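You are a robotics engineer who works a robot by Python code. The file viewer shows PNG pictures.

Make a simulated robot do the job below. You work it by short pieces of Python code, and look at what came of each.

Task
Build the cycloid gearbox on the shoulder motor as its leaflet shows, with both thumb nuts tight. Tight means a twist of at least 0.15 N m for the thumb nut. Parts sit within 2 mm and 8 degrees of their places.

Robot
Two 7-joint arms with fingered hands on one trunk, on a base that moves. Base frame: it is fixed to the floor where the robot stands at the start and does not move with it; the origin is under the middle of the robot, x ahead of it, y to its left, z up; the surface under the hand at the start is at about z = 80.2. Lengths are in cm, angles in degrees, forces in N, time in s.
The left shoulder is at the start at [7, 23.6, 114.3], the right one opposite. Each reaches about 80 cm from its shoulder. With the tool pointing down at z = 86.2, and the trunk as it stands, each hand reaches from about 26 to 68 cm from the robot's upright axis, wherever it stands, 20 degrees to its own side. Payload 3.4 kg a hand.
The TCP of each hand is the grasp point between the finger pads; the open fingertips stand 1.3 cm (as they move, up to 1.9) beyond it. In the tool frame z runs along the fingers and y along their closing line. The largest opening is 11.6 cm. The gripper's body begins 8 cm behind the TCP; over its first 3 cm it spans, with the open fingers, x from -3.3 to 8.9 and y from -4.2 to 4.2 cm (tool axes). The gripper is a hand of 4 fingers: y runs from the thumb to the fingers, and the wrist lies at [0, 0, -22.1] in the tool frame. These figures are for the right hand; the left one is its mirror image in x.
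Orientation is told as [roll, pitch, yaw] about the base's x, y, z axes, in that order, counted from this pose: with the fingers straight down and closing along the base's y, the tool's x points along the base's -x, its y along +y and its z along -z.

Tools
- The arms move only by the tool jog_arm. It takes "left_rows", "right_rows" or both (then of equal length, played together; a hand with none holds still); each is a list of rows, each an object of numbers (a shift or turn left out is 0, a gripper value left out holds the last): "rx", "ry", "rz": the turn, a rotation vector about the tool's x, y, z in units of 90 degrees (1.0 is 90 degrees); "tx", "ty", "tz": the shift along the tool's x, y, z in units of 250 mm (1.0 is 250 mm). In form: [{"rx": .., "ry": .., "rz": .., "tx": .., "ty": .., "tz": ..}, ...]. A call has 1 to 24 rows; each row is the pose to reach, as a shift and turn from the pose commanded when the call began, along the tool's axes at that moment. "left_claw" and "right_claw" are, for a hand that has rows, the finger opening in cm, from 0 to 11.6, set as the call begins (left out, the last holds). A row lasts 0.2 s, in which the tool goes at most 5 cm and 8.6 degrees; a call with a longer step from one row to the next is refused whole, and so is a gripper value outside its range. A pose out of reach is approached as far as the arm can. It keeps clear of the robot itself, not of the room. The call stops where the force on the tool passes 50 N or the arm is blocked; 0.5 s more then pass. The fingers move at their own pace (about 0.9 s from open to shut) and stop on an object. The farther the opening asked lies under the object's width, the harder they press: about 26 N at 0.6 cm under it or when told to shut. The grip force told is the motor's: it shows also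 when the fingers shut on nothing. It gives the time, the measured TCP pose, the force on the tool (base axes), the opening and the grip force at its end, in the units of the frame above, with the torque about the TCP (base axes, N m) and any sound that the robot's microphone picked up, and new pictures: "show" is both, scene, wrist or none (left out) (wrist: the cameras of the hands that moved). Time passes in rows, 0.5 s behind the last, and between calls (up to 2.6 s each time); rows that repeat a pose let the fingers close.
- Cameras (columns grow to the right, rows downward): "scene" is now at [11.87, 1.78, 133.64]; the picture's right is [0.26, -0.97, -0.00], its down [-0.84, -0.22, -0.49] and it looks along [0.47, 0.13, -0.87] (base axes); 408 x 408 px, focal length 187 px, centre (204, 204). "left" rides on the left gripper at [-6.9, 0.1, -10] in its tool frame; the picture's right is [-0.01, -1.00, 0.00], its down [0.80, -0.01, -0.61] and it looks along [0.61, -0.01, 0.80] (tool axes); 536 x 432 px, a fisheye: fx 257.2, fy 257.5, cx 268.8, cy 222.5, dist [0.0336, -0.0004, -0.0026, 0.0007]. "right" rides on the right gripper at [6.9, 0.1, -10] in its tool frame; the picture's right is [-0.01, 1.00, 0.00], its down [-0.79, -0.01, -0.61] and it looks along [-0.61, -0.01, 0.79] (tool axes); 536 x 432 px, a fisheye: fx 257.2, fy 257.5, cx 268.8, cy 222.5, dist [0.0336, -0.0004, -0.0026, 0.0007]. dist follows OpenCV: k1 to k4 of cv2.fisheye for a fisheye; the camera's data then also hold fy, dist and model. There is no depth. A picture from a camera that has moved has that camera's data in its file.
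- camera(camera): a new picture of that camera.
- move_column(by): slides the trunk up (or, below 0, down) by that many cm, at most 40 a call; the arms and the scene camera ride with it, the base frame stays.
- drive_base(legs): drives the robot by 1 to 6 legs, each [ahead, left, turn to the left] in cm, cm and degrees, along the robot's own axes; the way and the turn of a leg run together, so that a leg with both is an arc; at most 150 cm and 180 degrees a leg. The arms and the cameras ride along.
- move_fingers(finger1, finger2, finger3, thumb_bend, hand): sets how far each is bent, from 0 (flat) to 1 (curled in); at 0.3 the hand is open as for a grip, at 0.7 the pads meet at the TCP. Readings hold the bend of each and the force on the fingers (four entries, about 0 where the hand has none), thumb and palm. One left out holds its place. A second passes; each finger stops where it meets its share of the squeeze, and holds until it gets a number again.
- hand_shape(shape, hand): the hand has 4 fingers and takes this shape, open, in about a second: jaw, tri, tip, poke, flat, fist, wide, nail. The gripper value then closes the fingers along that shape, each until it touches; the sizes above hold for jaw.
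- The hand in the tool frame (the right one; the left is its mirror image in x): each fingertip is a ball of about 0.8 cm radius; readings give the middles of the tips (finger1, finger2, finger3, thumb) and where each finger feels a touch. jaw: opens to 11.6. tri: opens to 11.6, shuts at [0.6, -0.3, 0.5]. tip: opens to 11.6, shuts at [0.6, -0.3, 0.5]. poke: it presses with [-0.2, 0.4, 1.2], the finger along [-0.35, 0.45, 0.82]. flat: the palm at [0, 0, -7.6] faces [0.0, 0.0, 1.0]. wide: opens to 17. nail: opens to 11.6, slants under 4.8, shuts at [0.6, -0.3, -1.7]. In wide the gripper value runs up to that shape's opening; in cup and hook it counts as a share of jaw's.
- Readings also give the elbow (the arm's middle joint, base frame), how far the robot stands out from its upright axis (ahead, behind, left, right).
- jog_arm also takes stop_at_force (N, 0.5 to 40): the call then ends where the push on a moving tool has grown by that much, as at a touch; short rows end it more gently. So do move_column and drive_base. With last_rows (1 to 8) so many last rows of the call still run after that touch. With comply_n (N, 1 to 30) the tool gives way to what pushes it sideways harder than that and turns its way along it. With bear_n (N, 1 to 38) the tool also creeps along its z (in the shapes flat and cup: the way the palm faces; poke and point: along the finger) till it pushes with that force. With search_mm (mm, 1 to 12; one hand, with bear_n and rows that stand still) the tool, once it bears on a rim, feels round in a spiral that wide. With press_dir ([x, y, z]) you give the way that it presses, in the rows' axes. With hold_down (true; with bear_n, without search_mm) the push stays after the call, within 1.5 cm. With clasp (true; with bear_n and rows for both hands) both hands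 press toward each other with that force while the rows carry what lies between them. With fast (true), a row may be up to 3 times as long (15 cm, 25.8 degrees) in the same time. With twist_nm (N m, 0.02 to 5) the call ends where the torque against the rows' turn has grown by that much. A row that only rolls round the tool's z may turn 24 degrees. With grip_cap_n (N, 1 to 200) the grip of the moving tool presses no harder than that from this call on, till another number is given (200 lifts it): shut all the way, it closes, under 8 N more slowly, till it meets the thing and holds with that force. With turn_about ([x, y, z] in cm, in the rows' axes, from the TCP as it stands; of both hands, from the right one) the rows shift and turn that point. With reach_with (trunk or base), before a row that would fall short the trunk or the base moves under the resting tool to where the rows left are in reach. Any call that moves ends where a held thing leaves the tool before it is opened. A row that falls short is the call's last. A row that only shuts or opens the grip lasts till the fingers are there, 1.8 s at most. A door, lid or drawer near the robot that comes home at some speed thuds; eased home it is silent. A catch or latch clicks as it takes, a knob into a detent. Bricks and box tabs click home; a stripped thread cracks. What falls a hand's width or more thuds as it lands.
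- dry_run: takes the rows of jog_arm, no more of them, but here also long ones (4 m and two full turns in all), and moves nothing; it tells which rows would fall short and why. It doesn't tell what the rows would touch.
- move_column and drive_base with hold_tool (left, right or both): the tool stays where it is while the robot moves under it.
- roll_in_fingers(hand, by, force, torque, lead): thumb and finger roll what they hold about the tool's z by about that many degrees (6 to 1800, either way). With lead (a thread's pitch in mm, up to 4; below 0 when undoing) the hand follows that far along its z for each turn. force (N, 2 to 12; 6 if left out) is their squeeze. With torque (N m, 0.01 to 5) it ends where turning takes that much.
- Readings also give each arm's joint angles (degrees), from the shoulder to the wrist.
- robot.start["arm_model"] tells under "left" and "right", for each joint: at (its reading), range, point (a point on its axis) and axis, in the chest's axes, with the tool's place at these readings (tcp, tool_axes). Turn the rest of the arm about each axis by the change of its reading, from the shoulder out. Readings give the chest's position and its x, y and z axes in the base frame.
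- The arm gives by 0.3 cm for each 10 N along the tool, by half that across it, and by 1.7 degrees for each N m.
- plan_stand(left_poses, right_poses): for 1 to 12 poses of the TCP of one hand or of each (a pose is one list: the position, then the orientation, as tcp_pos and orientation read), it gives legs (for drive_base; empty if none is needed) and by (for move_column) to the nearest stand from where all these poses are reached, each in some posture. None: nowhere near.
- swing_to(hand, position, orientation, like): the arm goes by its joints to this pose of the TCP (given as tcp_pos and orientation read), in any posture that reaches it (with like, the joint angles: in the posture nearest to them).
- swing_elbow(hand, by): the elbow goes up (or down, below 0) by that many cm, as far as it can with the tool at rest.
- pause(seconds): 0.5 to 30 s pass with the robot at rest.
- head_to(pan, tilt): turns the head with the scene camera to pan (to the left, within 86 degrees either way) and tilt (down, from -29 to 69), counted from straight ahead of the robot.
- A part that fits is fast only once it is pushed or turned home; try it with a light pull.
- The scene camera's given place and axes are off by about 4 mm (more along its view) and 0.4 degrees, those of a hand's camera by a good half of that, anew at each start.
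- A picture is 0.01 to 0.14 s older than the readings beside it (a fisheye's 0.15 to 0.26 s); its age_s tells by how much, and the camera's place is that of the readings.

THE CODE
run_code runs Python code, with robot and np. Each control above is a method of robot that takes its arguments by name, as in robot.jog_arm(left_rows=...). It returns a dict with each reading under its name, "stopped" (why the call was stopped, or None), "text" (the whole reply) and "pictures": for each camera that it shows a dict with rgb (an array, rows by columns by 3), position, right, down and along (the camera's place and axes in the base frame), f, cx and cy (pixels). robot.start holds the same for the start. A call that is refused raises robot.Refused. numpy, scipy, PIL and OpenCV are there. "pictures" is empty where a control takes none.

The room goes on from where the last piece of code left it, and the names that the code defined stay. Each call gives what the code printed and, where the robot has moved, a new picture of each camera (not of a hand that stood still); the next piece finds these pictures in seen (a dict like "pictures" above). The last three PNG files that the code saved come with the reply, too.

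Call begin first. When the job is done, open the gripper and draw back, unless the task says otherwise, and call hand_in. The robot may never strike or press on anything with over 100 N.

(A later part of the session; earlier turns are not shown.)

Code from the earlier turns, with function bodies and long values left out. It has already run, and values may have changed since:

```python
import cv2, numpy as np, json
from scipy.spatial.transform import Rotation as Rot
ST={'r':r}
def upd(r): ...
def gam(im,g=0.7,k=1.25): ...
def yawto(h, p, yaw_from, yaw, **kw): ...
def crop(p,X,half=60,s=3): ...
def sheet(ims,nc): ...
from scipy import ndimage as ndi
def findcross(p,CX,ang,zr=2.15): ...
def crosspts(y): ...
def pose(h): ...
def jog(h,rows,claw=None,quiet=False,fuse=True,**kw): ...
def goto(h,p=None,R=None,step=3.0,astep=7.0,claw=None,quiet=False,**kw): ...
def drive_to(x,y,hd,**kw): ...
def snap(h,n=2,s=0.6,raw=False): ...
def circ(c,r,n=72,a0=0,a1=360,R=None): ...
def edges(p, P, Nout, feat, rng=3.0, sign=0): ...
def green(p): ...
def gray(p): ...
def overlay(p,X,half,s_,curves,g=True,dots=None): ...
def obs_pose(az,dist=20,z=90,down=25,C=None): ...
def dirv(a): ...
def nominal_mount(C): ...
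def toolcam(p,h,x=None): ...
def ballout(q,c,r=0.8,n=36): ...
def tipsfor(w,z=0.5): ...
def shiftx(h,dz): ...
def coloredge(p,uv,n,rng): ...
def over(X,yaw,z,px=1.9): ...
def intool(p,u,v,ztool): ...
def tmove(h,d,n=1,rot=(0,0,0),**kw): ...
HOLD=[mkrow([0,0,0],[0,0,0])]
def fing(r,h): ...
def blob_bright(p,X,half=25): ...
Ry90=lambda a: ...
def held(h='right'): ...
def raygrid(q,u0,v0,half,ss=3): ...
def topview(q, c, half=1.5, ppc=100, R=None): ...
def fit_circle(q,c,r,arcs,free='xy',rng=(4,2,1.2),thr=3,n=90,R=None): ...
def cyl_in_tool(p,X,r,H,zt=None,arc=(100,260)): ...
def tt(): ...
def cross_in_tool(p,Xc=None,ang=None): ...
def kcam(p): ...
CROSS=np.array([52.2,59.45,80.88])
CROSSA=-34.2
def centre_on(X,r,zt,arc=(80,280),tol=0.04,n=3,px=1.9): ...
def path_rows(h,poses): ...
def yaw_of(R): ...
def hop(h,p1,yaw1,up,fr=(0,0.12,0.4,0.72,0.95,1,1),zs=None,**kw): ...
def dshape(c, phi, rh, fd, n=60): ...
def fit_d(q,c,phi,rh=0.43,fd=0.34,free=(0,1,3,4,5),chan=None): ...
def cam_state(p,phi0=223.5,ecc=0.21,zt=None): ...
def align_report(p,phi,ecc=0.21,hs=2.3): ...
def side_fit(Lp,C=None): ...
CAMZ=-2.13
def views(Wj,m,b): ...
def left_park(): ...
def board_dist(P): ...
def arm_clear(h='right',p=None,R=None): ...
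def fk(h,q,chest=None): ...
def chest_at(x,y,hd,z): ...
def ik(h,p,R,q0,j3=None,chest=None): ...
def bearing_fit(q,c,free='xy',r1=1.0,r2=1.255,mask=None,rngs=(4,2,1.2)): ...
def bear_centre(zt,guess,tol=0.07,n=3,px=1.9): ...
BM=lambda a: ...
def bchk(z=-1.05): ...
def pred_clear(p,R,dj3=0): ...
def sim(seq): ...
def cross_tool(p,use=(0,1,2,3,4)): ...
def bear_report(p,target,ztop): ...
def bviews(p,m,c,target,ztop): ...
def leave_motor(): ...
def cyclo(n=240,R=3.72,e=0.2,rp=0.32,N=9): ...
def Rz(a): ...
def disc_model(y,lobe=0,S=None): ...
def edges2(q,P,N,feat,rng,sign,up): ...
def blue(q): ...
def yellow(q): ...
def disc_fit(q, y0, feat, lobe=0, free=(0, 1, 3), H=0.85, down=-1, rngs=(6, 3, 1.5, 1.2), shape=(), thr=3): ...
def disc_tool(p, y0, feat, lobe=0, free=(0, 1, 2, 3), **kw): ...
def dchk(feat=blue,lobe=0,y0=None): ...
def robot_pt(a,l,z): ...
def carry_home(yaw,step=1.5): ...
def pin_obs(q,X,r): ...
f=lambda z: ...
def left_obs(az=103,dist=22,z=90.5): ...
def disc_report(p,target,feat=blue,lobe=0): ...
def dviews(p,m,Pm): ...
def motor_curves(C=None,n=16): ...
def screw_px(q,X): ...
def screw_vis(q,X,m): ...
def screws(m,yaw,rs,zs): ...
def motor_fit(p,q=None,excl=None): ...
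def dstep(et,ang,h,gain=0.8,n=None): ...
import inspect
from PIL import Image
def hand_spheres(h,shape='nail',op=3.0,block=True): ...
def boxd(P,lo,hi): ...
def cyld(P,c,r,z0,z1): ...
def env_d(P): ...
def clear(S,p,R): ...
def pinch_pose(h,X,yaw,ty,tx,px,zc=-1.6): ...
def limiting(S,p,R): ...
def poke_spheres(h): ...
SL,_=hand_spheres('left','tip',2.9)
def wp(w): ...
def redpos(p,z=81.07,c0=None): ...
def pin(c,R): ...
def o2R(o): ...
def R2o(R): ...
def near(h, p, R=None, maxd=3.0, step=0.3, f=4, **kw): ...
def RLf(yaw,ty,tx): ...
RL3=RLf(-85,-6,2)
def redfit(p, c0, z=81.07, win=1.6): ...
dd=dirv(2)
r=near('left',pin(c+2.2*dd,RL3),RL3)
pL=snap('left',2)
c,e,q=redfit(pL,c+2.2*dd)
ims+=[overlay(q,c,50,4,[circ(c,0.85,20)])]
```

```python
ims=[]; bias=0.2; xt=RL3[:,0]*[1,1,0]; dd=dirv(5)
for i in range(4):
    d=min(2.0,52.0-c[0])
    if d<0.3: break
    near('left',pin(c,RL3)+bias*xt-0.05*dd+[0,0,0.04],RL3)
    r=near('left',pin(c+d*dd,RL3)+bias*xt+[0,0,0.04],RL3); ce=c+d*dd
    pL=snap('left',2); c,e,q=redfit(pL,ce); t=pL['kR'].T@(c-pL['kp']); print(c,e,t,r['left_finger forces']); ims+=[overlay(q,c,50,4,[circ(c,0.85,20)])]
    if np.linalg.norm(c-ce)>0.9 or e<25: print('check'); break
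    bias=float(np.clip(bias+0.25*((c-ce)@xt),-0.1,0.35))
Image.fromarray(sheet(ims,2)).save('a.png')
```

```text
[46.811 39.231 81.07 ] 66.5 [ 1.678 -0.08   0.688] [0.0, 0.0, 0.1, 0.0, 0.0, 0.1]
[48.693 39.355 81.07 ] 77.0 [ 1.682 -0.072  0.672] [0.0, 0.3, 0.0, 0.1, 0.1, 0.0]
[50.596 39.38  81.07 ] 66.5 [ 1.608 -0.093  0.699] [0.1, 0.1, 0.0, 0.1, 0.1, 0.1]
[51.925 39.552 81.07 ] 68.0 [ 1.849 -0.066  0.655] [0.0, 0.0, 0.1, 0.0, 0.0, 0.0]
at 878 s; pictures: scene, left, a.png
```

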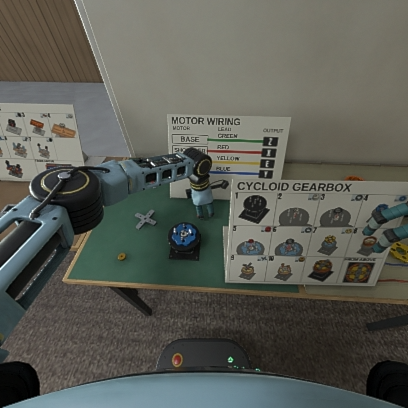

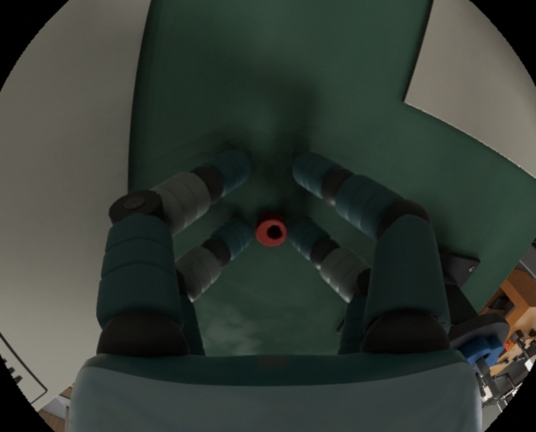

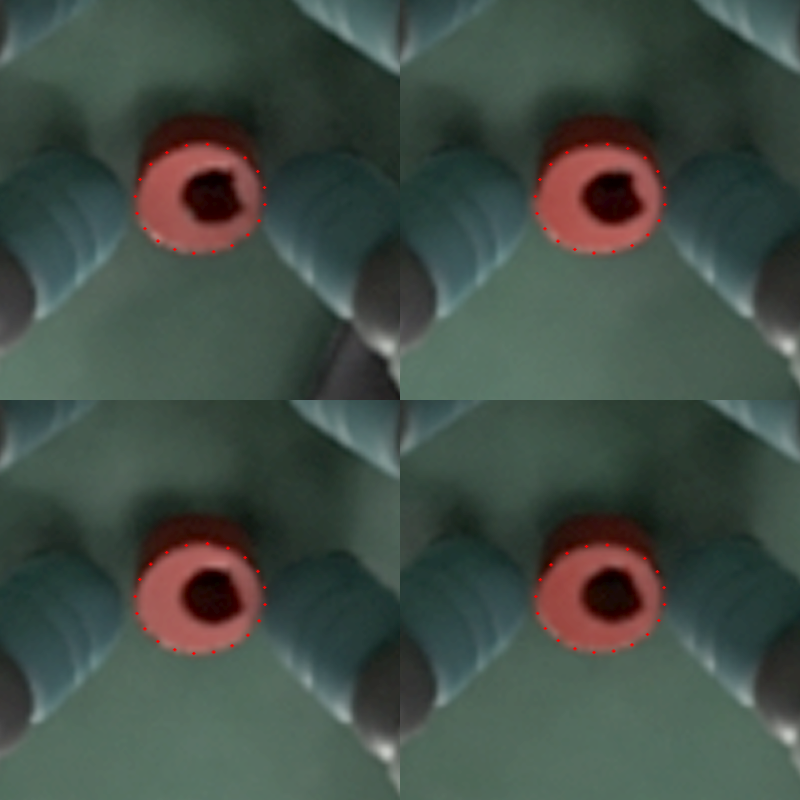

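```python
SN,_=hand_spheres('left','nail',2.7)
for yw in(-85,-60,-40,-25,-10):
    R=o2R([0,0,yw]); ped=np.r_[np.array(CROSS[:2])+3.25*dirv(-124)[:2],0]
    print(yw,[clear(SN,over(c+(ped-c)*t,yw,79.5,-1.9),R) for t in(0,0.3,0.6,1)])
jog('left',HOLD*3,claw=3.0,quiet=True)
near('left',pose('left')[0]+[0,0,2.5],RL3,step=0.8,f=0)
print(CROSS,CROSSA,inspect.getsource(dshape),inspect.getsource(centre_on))
```

```text
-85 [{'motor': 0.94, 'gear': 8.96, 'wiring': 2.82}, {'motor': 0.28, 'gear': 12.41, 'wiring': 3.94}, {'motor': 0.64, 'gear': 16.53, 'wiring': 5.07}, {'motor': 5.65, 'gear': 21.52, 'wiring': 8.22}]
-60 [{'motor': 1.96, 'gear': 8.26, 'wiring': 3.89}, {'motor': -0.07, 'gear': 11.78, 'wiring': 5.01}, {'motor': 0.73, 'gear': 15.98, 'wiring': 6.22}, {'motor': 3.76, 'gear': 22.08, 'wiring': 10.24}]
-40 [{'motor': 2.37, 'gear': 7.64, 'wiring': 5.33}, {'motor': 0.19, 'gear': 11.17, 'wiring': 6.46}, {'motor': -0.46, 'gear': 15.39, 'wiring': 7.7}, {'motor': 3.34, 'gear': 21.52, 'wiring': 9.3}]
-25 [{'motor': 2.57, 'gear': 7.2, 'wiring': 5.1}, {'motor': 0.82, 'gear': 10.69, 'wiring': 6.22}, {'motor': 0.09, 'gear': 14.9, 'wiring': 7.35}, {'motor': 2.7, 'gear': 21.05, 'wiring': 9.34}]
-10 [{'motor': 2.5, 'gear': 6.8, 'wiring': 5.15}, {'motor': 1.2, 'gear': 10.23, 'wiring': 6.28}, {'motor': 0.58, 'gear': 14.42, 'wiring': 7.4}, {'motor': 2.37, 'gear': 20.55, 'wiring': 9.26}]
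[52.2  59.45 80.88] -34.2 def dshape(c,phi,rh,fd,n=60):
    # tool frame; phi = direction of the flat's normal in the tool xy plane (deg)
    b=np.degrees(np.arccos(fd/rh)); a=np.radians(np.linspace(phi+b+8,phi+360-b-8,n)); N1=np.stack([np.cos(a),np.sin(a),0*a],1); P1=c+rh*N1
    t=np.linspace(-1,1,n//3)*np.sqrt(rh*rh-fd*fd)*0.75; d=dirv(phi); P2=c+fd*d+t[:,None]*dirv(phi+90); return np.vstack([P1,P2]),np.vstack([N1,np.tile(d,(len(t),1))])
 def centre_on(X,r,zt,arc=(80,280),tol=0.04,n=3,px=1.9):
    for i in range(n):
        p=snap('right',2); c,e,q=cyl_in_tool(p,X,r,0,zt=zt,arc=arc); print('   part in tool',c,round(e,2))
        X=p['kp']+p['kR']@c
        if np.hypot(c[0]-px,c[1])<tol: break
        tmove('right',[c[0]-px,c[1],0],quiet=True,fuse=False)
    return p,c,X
at 880 s; pictures: scene, left
```

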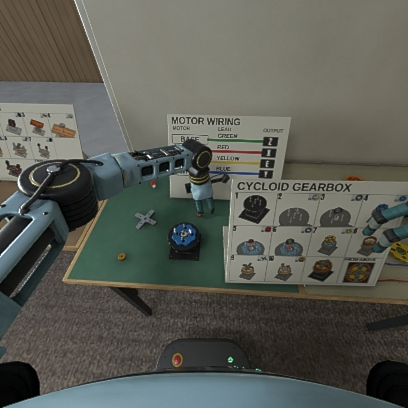

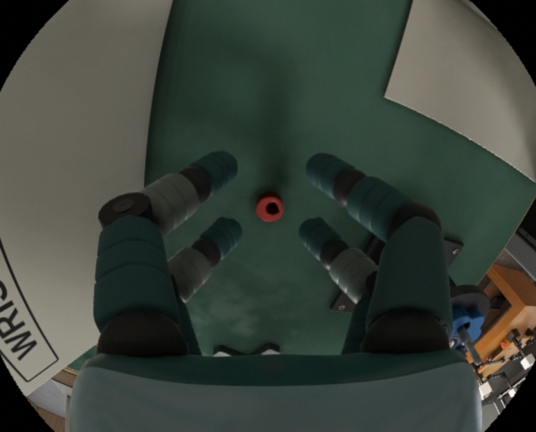

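```python
goto('left',over(c,-85,90,-1.9)+[0,2,0],[0,0,-85],step=2,quiet=True)
goto('left',over(c,-10,90,-1.9),[0,0,-10],step=2,quiet=True)
r=upd(robot.hand_shape(shape='nail',hand='left'))
jog('left',HOLD*5,claw=2.8,grip_cap_n=3)
goto('left',over(c,-10,82.0,-1.9),[0,0,-10],step=1.2,quiet=True)
near('left',over(c,-10,80.3,-1.9),o2R([0,0,-10]),step=0.5,f=0)
print(ST['r']['left_joint angles'],ST['r']['left_fingertips'])
pL=snap('left',3); c,e,q=redfit(pL,c); t=pL['kR'].T@(c-pL['kp']); print(c,e,t)
Image.fromarray(np.hstack([overlay(q,c,40,7.5,[circ(c,0.85,20)]),gam(topview(q,c,1.5,200))])).save('a.png')
```

```text
t=887.9 stop=None pos=[50.07, 39.89, 89.86] ori=[0.0, -0.2, -9.8] F=[-0.3, 0.5, 0.7] T=[0.01, 0.03, -0.03] w=2.77 gf=0.0
    left_mean force : [0.05, 0.16, -0.03]
    stops so far : 1, the hardest at 51 N
[86.2, 5.0, -111.5, 61.2, 97.7, -69.3, 141.6] [[-1.95, 2.19, -1.71], [1.91, 2.2, -1.72], [1.9, -2.23, -1.74], [-1.93, -2.22, -1.68]]
[52.115 39.702 81.07 ] 63.5 [-2.029  0.151 -0.79 ]
at 892 s; pictures: scene, left, a.png
```

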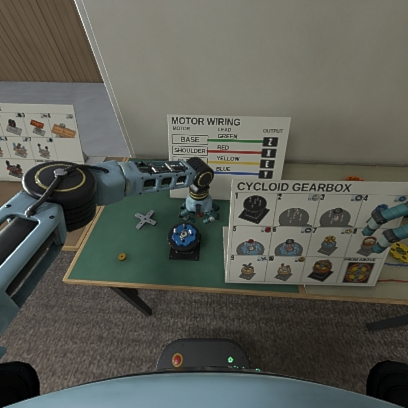

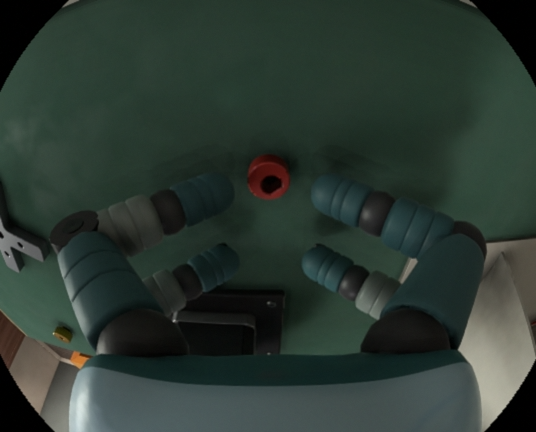

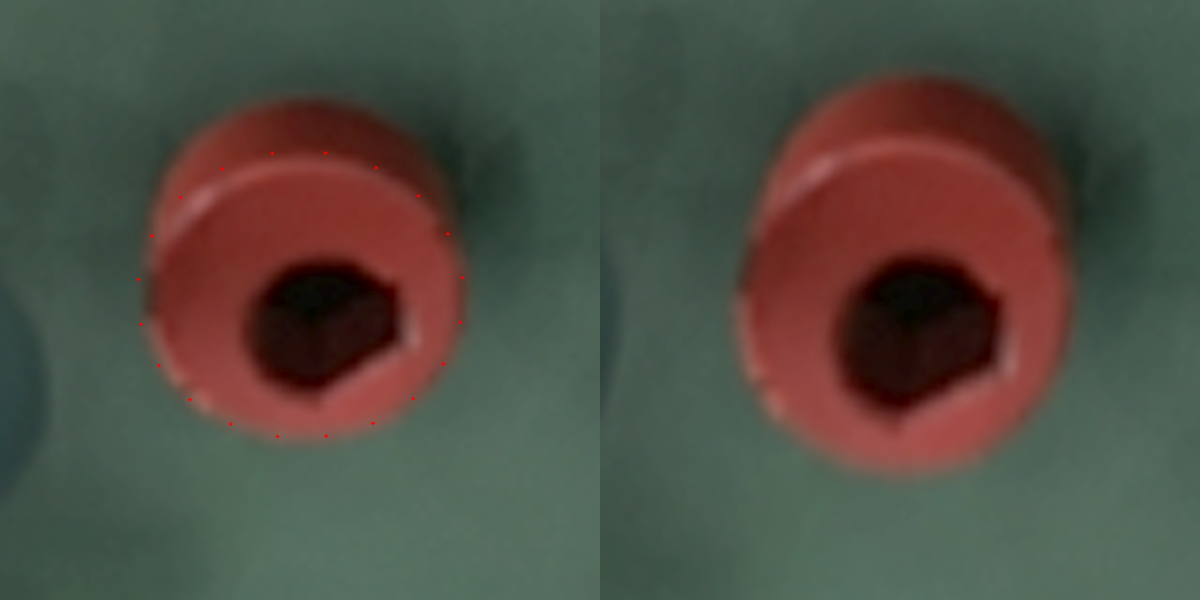

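```python
tmove('left',[-0.13,0.15,0],quiet=True,fuse=False)
tmove('left',[0,0,0.6],n=2,quiet=True)
r=jog('left',HOLD*6,bear_n=2); zt=pose('left')[0][2]; print('touch z',zt,r['left_finger forces'])
tmove('left',[0,0,-0.5],n=2,quiet=True)
pL=snap('left',3); c,e,q=redfit(pL,c); t=pL['kR'].T@(c-pL['kp']); print(c,e,t)
if abs(t[0]+1.9)>0.04 or abs(t[1])>0.06:
    tmove('left',[np.clip(t[0]+1.9,-.3,.3),np.clip(t[1],-.3,.3),0],quiet=True,fuse=False)
    pL=snap('left',3); c,e,q=redfit(pL,c); t=pL['kR'].T@(c-pL['kp']); print(c,e,t)
ims=[overlay(q,c,70,4,[circ(c,0.85,20)])]
r=jog('left',HOLD*12,claw=0,grip_cap_n=3); print(r['left_finger forces'],r['left_fingertips'])
pL=snap('left',2); ims+=[overlay(kcam(pL),c,70,4,[circ(c,0.85,20)])]
Image.fromarray(sheet(ims,2)).save('a.png')
```

```text
t=894.4 stop=None pos=[50.39, 39.98, 79.47] ori=[-0.1, 0.4, -10.1] F=[0.2, -1.5, 1.2] T=[0.0, -0.04, -0.02] w=2.77 gf=0.2
    left_mean force : [0.06, -0.05, 0.08]
    left_touch : [None, None, None, [-2.32, -2.04, -0.8]]
    stops so far : 1, the hardest at 51 N
touch z 79.47 [0.0, 0.0, 0.1, 0.0, 1.3, 0.0]
[52.205 39.632 81.07 ] 61.0 [-1.943 -0.065 -1.19 ]
[52.155 39.642 81.07 ] 62.5 [-1.849  0.001 -1.189]
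t=900.2 stop=None pos=[50.28, 40.06, 79.94] ori=[0.0, 0.1, -10.3] F=[-0.4, -0.3, 2.4] T=[-0.02, -0.04, 0.04] w=0.57 gf=3.2
    left_mean force : [0.04, -0.14, 1.4]
    left_touch : [[-1.75, 0.77, -1.2], None, None, [-1.65, -0.82, -1.15]]
    stops so far : 1, the hardest at 51 N
[1.9, 0.0, 0.0, 0.0, 2.7, 0.1] [[-1.9, 1.22, -1.81], [1.93, 0.69, -1.82], [1.93, -0.75, -1.83], [-1.89, -1.06, -1.72]]
at 901 s; pictures: scene, left, a.png
```

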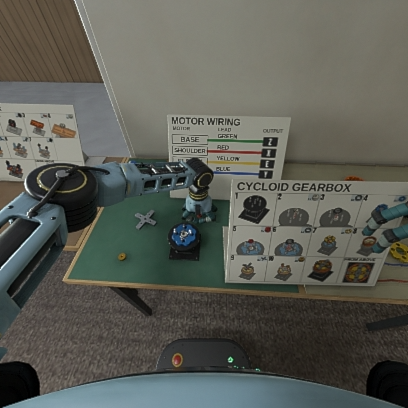

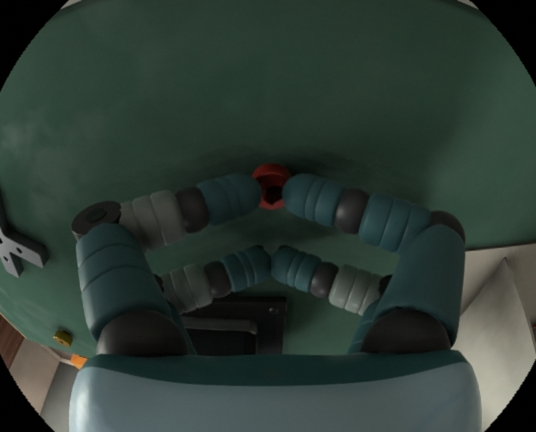

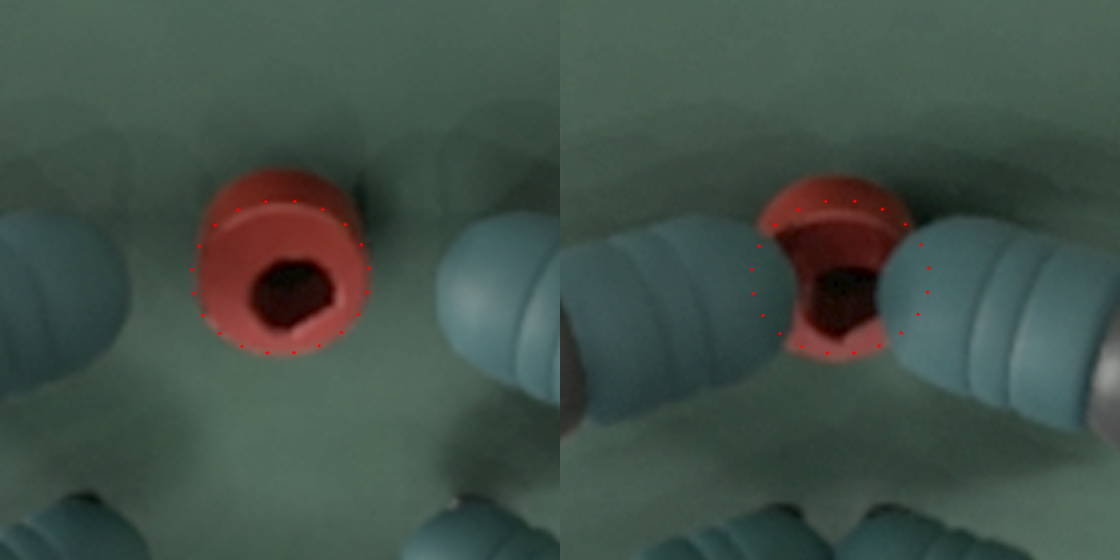

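```python
r=tmove('left',[0,0,-0.3],n=3); print(r['left_finger forces'],r['left_fingertips'])
pL=snap('left',1); ims=[crop(toolcam(pL,'left'),[-1.9,0,-1],50,5)]
r=tmove('left',[0,0,-0.4],n=3); print(r['left_finger forces'],r['left_fingertips'])
pL=snap('left',1); ims+=[crop(toolcam(pL,'left'),[-1.9,0,-1],50,5)]
Image.fromarray(gam(sheet(ims,2))).save('a.png')
```

```text
t=901.9 stop=None pos=[50.17, 39.93, 80.15] ori=[0.0, 0.5, -10.1] F=[-0.9, 0.6, -0.9] T=[0.03, 0.03, -0.02] w=0.5 gf=3.2
    left_touch : [[-1.58, 0.86, -0.92], None, None, [-1.66, -0.66, -1.02]]
    stops so far : 1, the hardest at 51 N
[1.8, 0.0, 0.1, 0.0, 1.8, 0.0] [[-1.94, 1.25, -1.74], [1.93, 0.69, -1.82], [1.93, -0.75, -1.83], [-1.89, -1.06, -1.72]]
t=903.4 stop=None pos=[50.24, 40.0, 80.32] ori=[0.0, 0.5, -10.1] F=[-0.7, -0.2, 0.0] T=[0.03, -0.01, 0.04] w=0.46 gf=2.9
    left_touch : [[-1.65, 0.87, -0.88], None, None, [-1.66, -0.67, -0.99]]
    stops so far : 1, the hardest at 51 N
[1.8, 0.1, 0.1, 0.0, 1.8, 0.0] [[-1.94, 1.25, -1.74], [1.93, 0.69, -1.82], [1.93, -0.75, -1.83], [-1.89, -1.06, -1.72]]
at 904 s; pictures: scene, left, a.png
```

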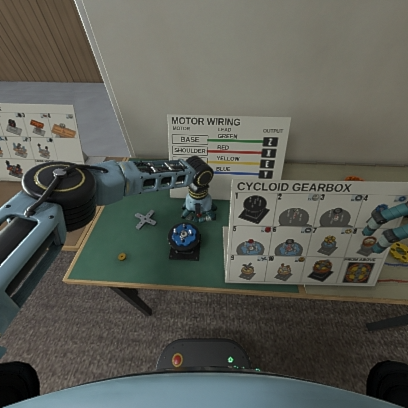

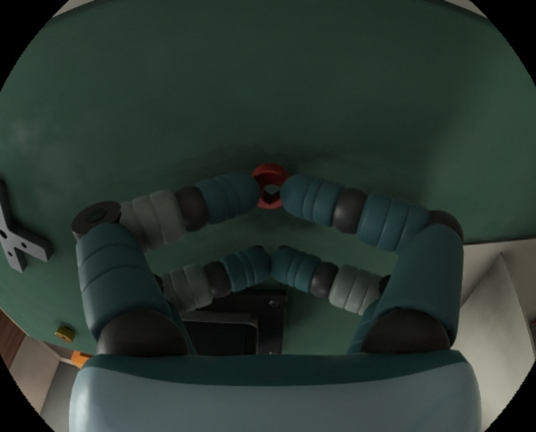

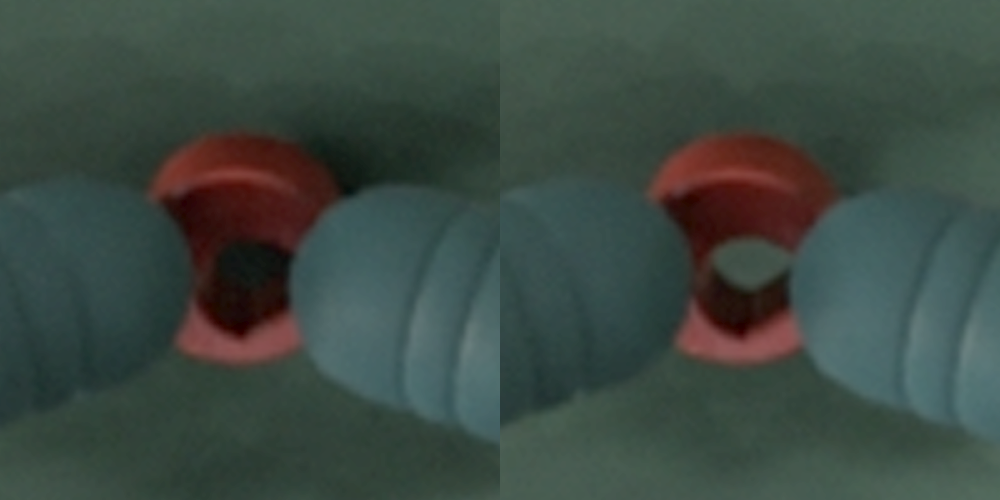

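```python
ped=np.array(CROSS)+3.25*dirv(-124)
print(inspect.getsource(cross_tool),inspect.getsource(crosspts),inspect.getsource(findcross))
goto('left',over([53.3,46,0],-12,80.9,-1.85),[0,0,-12],step=0.8,astep=2,quiet=True)
r=ST['r']; print(r['left_finger forces'])
if r['left_finger forces'][0]>1:
    goto('left',over([52.0,52.0,0],-18,81.3,-1.85),[0,0,-18],step=0.8,astep=2,quiet=True)
    r=goto('left',over(ped,-27,81.3,-1.85),[0,0,-27],step=0.7,astep=2); print(r['left_finger forces'])
pL=snap('left',2); q=kcam(pL)
Image.fromarray(overlay(q,ped,100,5,[circ(ped,0.85,20)]+[circ(np.array(CROSS)+2.259*dirv(CROSSA+90*k_),0.27,10) for k_ in range(4)])).save('a.png')
```

```text
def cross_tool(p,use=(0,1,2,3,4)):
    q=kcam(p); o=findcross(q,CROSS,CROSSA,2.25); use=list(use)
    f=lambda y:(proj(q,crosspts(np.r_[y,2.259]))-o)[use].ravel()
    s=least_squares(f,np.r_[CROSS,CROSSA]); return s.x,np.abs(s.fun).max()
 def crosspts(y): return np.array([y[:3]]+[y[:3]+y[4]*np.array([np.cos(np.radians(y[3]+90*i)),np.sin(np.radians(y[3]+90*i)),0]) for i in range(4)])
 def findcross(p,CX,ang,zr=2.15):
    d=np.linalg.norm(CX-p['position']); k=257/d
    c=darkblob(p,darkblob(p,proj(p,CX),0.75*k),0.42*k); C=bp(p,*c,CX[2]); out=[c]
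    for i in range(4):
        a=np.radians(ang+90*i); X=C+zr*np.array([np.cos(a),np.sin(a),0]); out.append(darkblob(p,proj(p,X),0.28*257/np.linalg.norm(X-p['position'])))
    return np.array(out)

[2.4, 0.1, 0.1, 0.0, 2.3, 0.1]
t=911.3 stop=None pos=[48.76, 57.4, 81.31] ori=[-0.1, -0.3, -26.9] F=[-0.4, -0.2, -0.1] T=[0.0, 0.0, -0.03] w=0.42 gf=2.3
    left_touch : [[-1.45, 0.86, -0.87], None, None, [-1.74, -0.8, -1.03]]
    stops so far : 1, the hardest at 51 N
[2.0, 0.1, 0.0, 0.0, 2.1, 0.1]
at 912 s; pictures: scene, left, a.png
```

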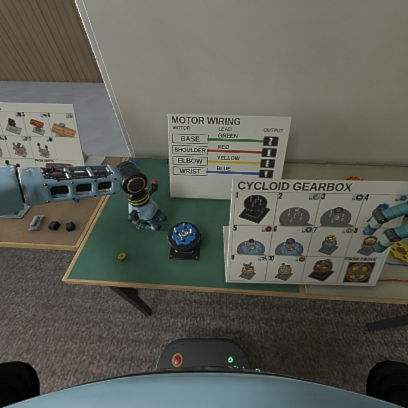

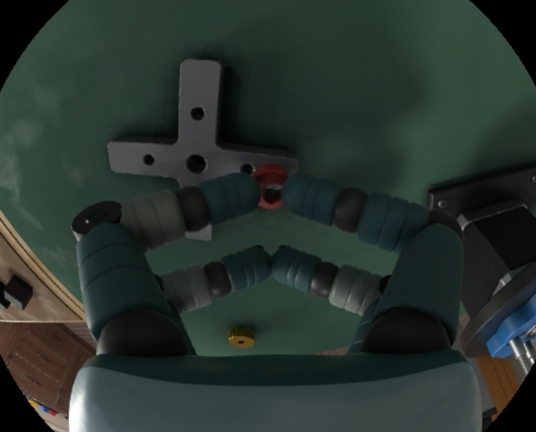

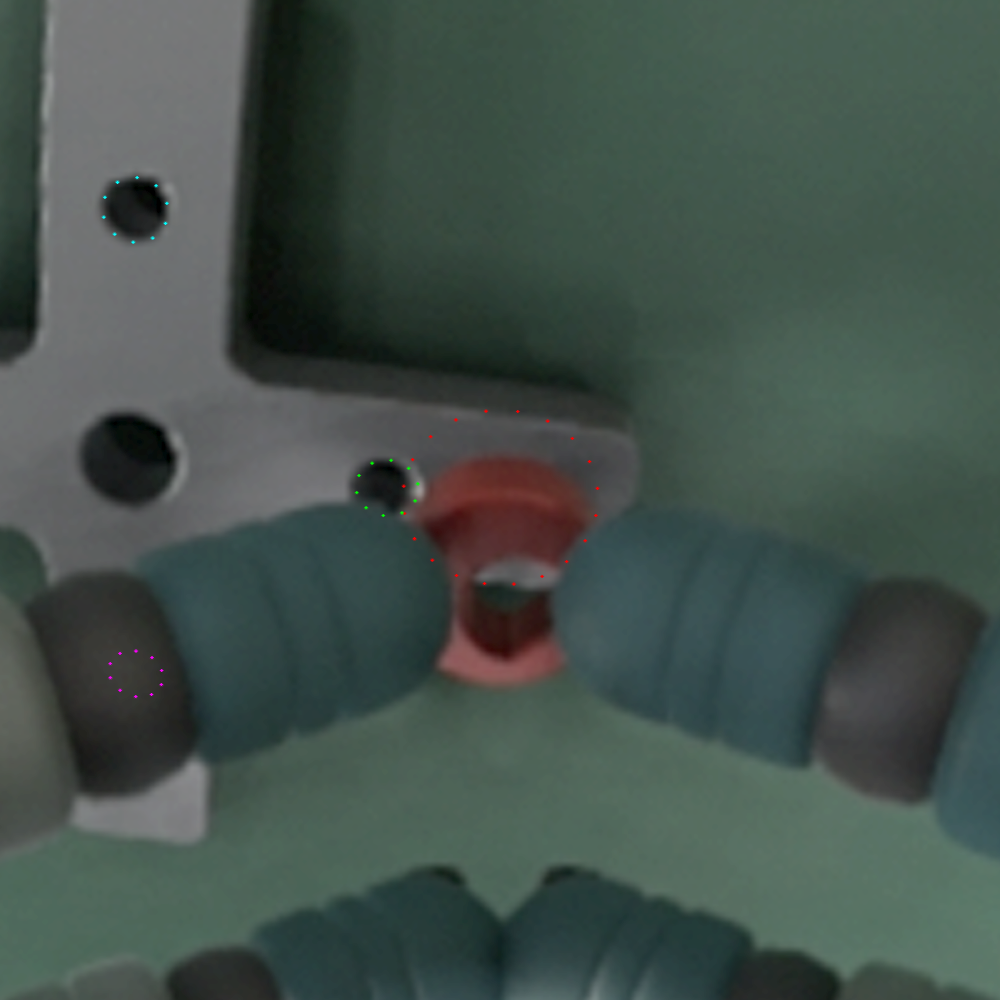

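```python
tmove('left',[-0.13,0,0.3],n=2,quiet=True,fuse=False)
r=tmove('left',[0,0,0.3],n=3); print(r['left_finger forces'])
pL=snap('left',1); q=kcam(pL); ims=[overlay(q,ped,60,4,[circ(ped,0.85,20)])]
print(pose('left')[0])
Image.fromarray(sheet(ims,1)).save('a.png')
```

```text
t=913.3 stop=None pos=[48.67, 57.3, 80.89] ori=[-0.1, -0.3, -26.8] F=[0.6, -0.9, 3.4] T=[0.02, -0.07, -0.03] w=0.51 gf=2.5
    left_touch : [[-1.67, 0.92, -0.98], None, None, [-1.67, -0.75, -1.05]]
    stops so far : 1, the hardest at 51 N
[5.0, 0.0, 0.0, 0.0, 4.1, 0.0]
[48.808 57.432 80.753]
at 914 s; pictures: scene, left, a.png
```

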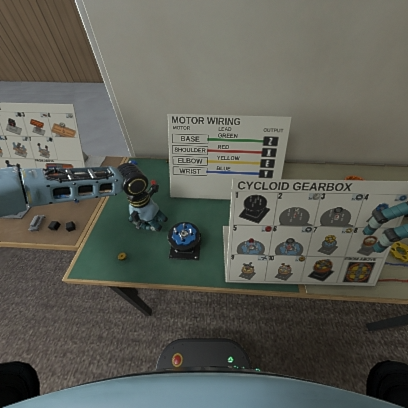

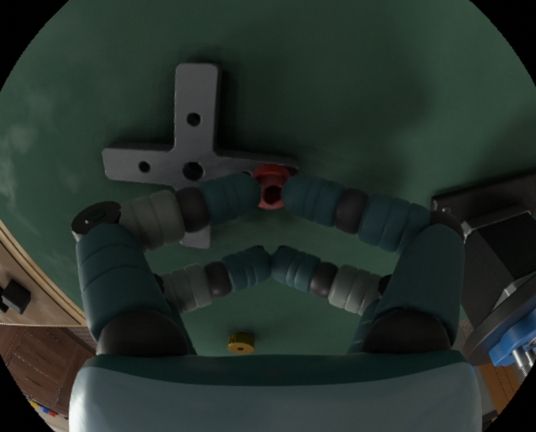

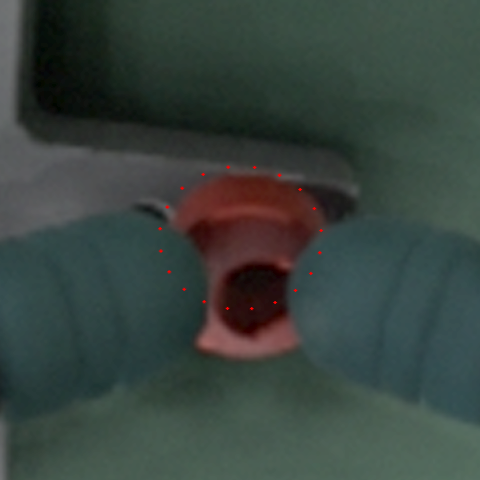

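```python
jog('left',HOLD*8,claw=3.0,quiet=True)
tmove('left',[0,0,-1.5],n=3,quiet=True)
pL=snap('left',2); c,e,q=redfit(pL,ped,z=81.74); print(c,e,ped); RCP=c.copy()
Image.fromarray(np.hstack([overlay(q,c,50,6,[circ(c,0.85,20)]),gam(topview(q,c,1.5,200))])).save('a.png')
goto('left',pose('left')[0]+[0,0,12],step=2.5,quiet=True)
yawto('left',[44,66,104],-27,-160)
print(ST['r']['left_joint angles'])
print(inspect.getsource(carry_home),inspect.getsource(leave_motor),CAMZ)
```

```text
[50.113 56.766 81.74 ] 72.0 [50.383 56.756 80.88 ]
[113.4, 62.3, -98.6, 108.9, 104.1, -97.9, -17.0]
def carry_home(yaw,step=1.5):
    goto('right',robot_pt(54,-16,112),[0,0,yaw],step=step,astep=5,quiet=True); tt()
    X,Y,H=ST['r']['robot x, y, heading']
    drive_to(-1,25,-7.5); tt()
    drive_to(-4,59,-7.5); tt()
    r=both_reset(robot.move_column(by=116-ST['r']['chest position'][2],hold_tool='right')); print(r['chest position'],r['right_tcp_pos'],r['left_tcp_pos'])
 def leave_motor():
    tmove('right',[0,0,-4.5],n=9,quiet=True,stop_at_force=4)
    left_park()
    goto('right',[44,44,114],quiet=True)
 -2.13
at 924 s; pictures: scene, left, a.png
```

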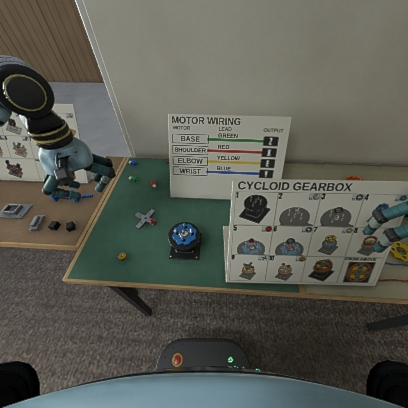

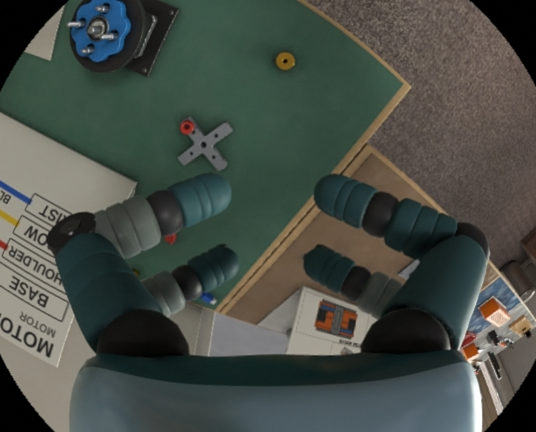

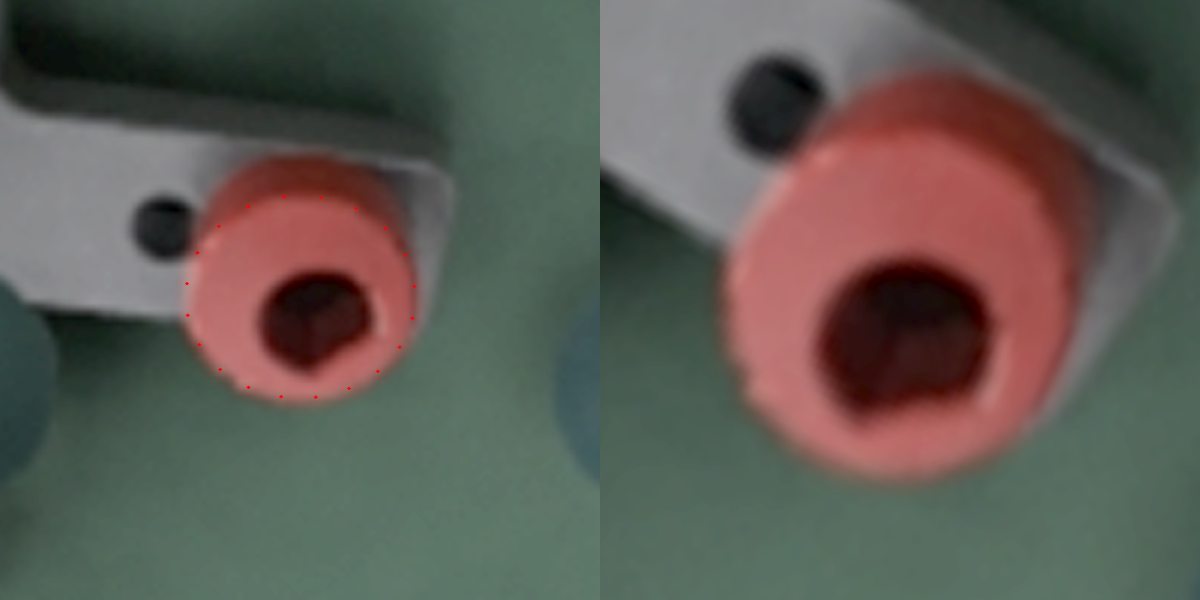

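```python
yawto('left',[42,68,108],-160,-256)
r=upd(robot.hand_shape(shape='jaw',hand='left'))
left_park()
drive_to(-4,59,-7.5); arm_clear('right')
goto('right',[28,36,108],quiet=True)
goto('right',[42,50,104],quiet=True)
r=upd(robot.hand_shape(shape='nail',hand='right'))
jog('right',HOLD*5,claw=2.8,grip_cap_n=1.5,quiet=True)
yawto('right',over(RCP,-124,96),-10,-124); arm_clear('right')
print(pred_clear(over(RCP,-124,79.6),o2R([0,0,-124])))
goto('right',over(RCP,-124,84),[0,0,-124],step=2,quiet=True); arm_clear('right')
near('right',over(RCP,-124,81.3),o2R([0,0,-124]),step=0.6,f=0)
p=snap('right',3); c,e,q=redfit(p,RCP,z=81.74); t=p['kR'].T@(c-p['kp']); print(c,e,t)
Image.fromarray(np.hstack([overlay(q,c,50,6,[circ(c,0.85,20)]),gam(topview(q,c,1.5,200))])).save('a.png')
```

```text
base [-4.04, 59.14, -7.8] None
   elbow [ -4.99   8.04 115.72] forearm axis {'gear': 26.7, 'wiring': 53.0} hand axis {'gear': 18.8, 'wiring': 46.4} hand surface {'gear': 12.2, 'wiring': 39.9}
   elbow [ 27.17  33.83 119.07] forearm axis {'gear': 16.6, 'wiring': 30.8} hand axis {'gear': 24.0, 'wiring': 24.4} hand surface {'gear': 19.3, 'wiring': 15.4}
(11.8, np.float64(0.0), array([ 77.,  -3., -98.,  49.,  85., -76.,  80.]))
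   elbow [ 27.51  34.68 112.99] forearm axis {'gear': 12.3, 'wiring': 24.8} hand axis {'gear': 23.8, 'wiring': 18.3} hand surface {'gear': 20.6, 'wiring': 9.4}
[49.963 56.716 81.74 ] 85.5 [ 1.728 -0.193 -0.413]
at 949 s; pictures: scene, right, left, a.png
```

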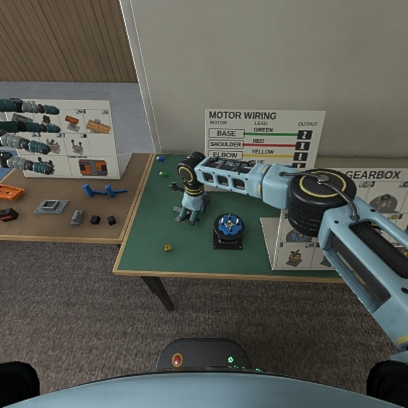

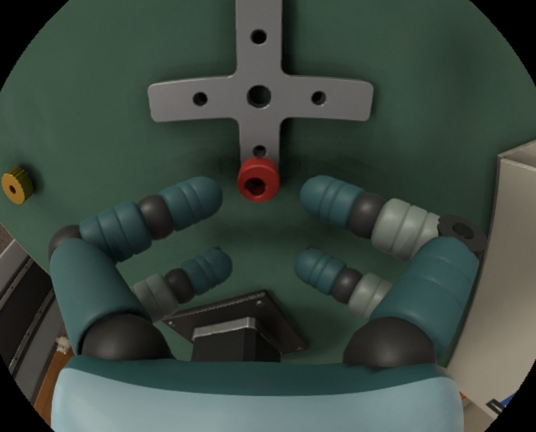

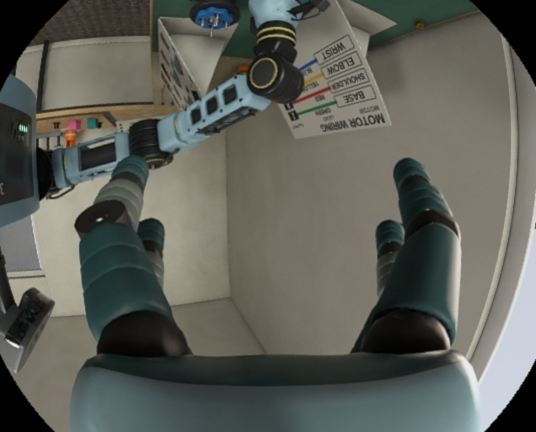

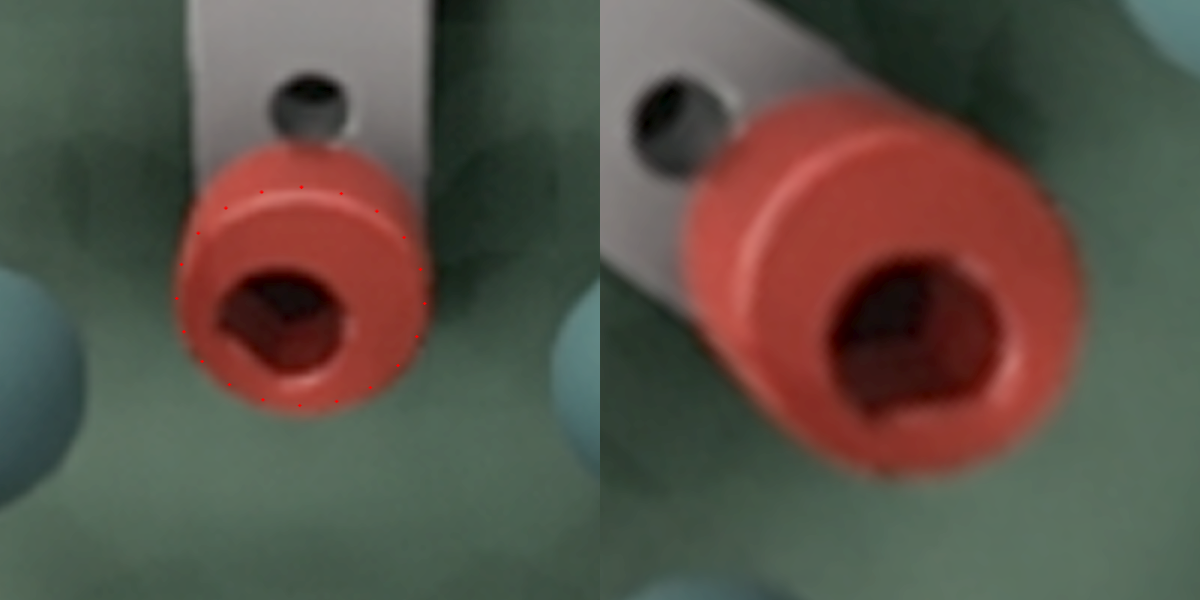

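```python
RCP=c.copy()
tmove('right',[t[0]-1.9,t[1],0.8],n=3,quiet=True,fuse=False)
tmove('right',[0,0,pose('right')[0][2]-79.66],n=3,quiet=True)
for i in range(3):
    p=snap('right',3); zt=-(81.74-p['kp'][2]); c,e,q=cyl_in_tool(p,RCP,0.85,0,zt=zt,arc=(80,280)); print(c,e,ST['r']['right_finger forces'],ST['r']['right_tcp_pos'])
    assert np.hypot(c[0]-1.9,c[1])<0.5
    if np.hypot(c[0]-1.9,c[1])<0.05: break
    tmove('right',[c[0]-1.9,c[1],0],quiet=True,fuse=False)
redch=lambda q:q['rgb'][...,0].astype(float)
y,e=fit_d(q,c+0.2*dirv(222),222,0.43,0.33,chan=redch(q)); print(y,e,'hole offset',y[:3]-c,np.degrees(np.arctan2(*(y[:3]-c)[1::-1]))%360)
Image.fromarray(overlay(q,c,40,10,[circ(c,0.85,30),dshape(y[:3],*y[3:],n=30)[0]])).save('a.png')
```

```text
[ 2.132  0.092 -2.163] 0.3826926009567957 [0.0, 0.1, 0.0, 0.1, 0.2, 0.1] [49.02, 54.98, 79.39]
[ 1.906  0.028 -2.162] 0.6582942121497797 [0.0, 0.0, 0.0, 0.0, 0.0, 0.0] [49.26, 55.18, 79.48]
[  1.729  -0.223  -2.162 221.572   0.532   0.279] 0.424211108054328 hole offset [-0.177 -0.251  0.   ] 234.7758558792653
at 953 s; pictures: scene, right, a.png
```

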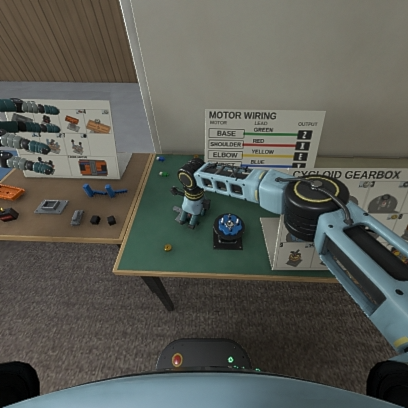

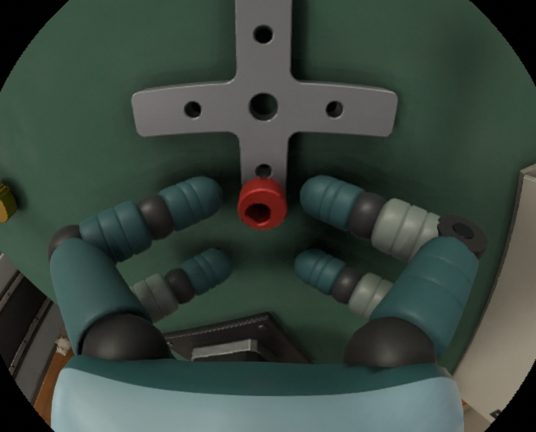

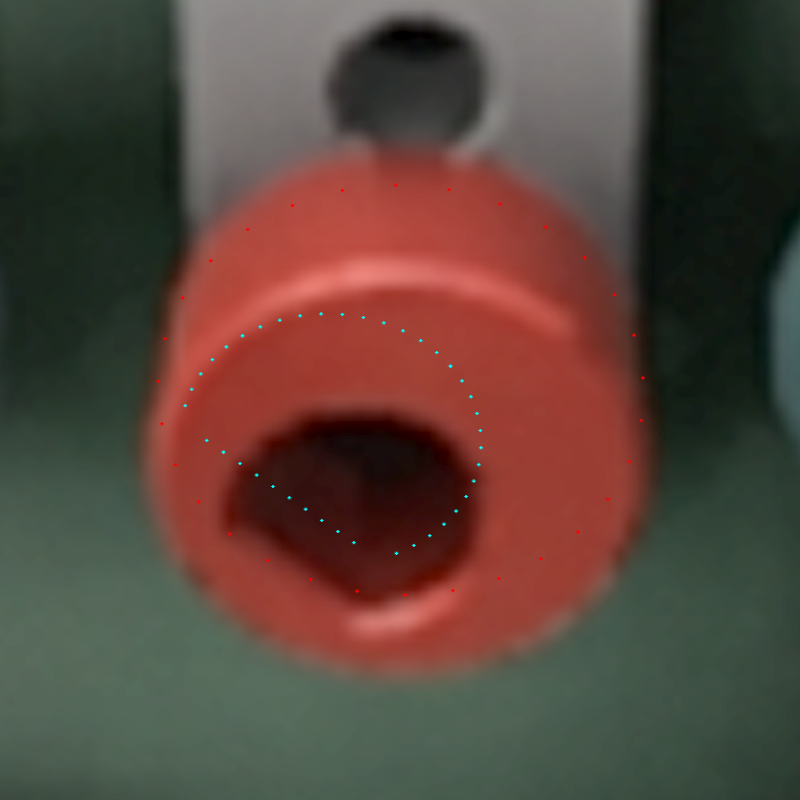

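```python
def red_tool(p,c0,zt):
    q=toolcam(p,'right'); y,e,n=fit_circle(q,[c0[0],c0[1],zt],0.85,[(95,265)],'xy',rng=(2.5,1.5,1.0)); yb,eb,n=fit_circle(q,y[:3]+[0,0,0.85],0.85,[(25,65),(-65,-25)],'xy',rng=(2.5,1.5,1.0)); return y[:3],yb[:3],e,q
c,cb,e,q=red_tool(p,[1.6,0],-2.2); print(c,cb,e)
tmove('right',[c[0]-1.9,c[1],-0.1],quiet=True,fuse=False)
p=snap('right',4); c,cb,e,q=red_tool(p,[1.9,0],-2.1); print(c,cb,e,ST['r']['right_tcp_pos'],p['kp'])
y,e=fit_d(q,c+0.2*dirv(222),222,0.43,0.33,chan=gray(q)); print(y,e,'hole offset',y[:3]-c,np.degrees(np.arctan2(*(y[:3]-c)[1::-1]))%360)
Image.fromarray(overlay(q,c,40,10,[circ(c,0.85,30),dshape(y[:3],*y[3:],n=30)[0],circ(cb,0.85,30)])).save('a.png')
```

```text
[ 1.561  0.009 -2.2  ] [ 1.628  0.008 -1.35 ] 0.20009917973749033
[ 1.978 -0.046 -2.1  ] [ 2.014 -0.046 -1.25 ] 0.20031188559249147 [49.04, 54.92, 79.63] [48.962 54.944 79.677]
code58:6: RuntimeWarning: invalid value encountered in arccos
  b=np.degrees(np.arccos(fd/rh)); a=np.radians(np.linspace(phi+b+8,phi+360-b-8,n)); N1=np.stack([np.cos(a),np.sin(a),0*a],1); P1=c+rh*N1
code58:7: RuntimeWarning: invalid value encountered in sqrt
  t=np.linspace(-1,1,n//3)*np.sqrt(rh*rh-fd*fd)*0.75; d=dirv(phi); P2=c+fd*d+t[:,None]*dirv(phi+90); return np.vstack([P1,P2]),np.vstack([N1,np.tile(d,(len(t),1))])
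[  1.868  -0.191  -2.1   224.185   0.443   0.334] 0.12831892426684402 hole offset [-0.11  -0.145  0.   ] 232.69739457790706
at 954 s; pictures: scene, right, a.png
```

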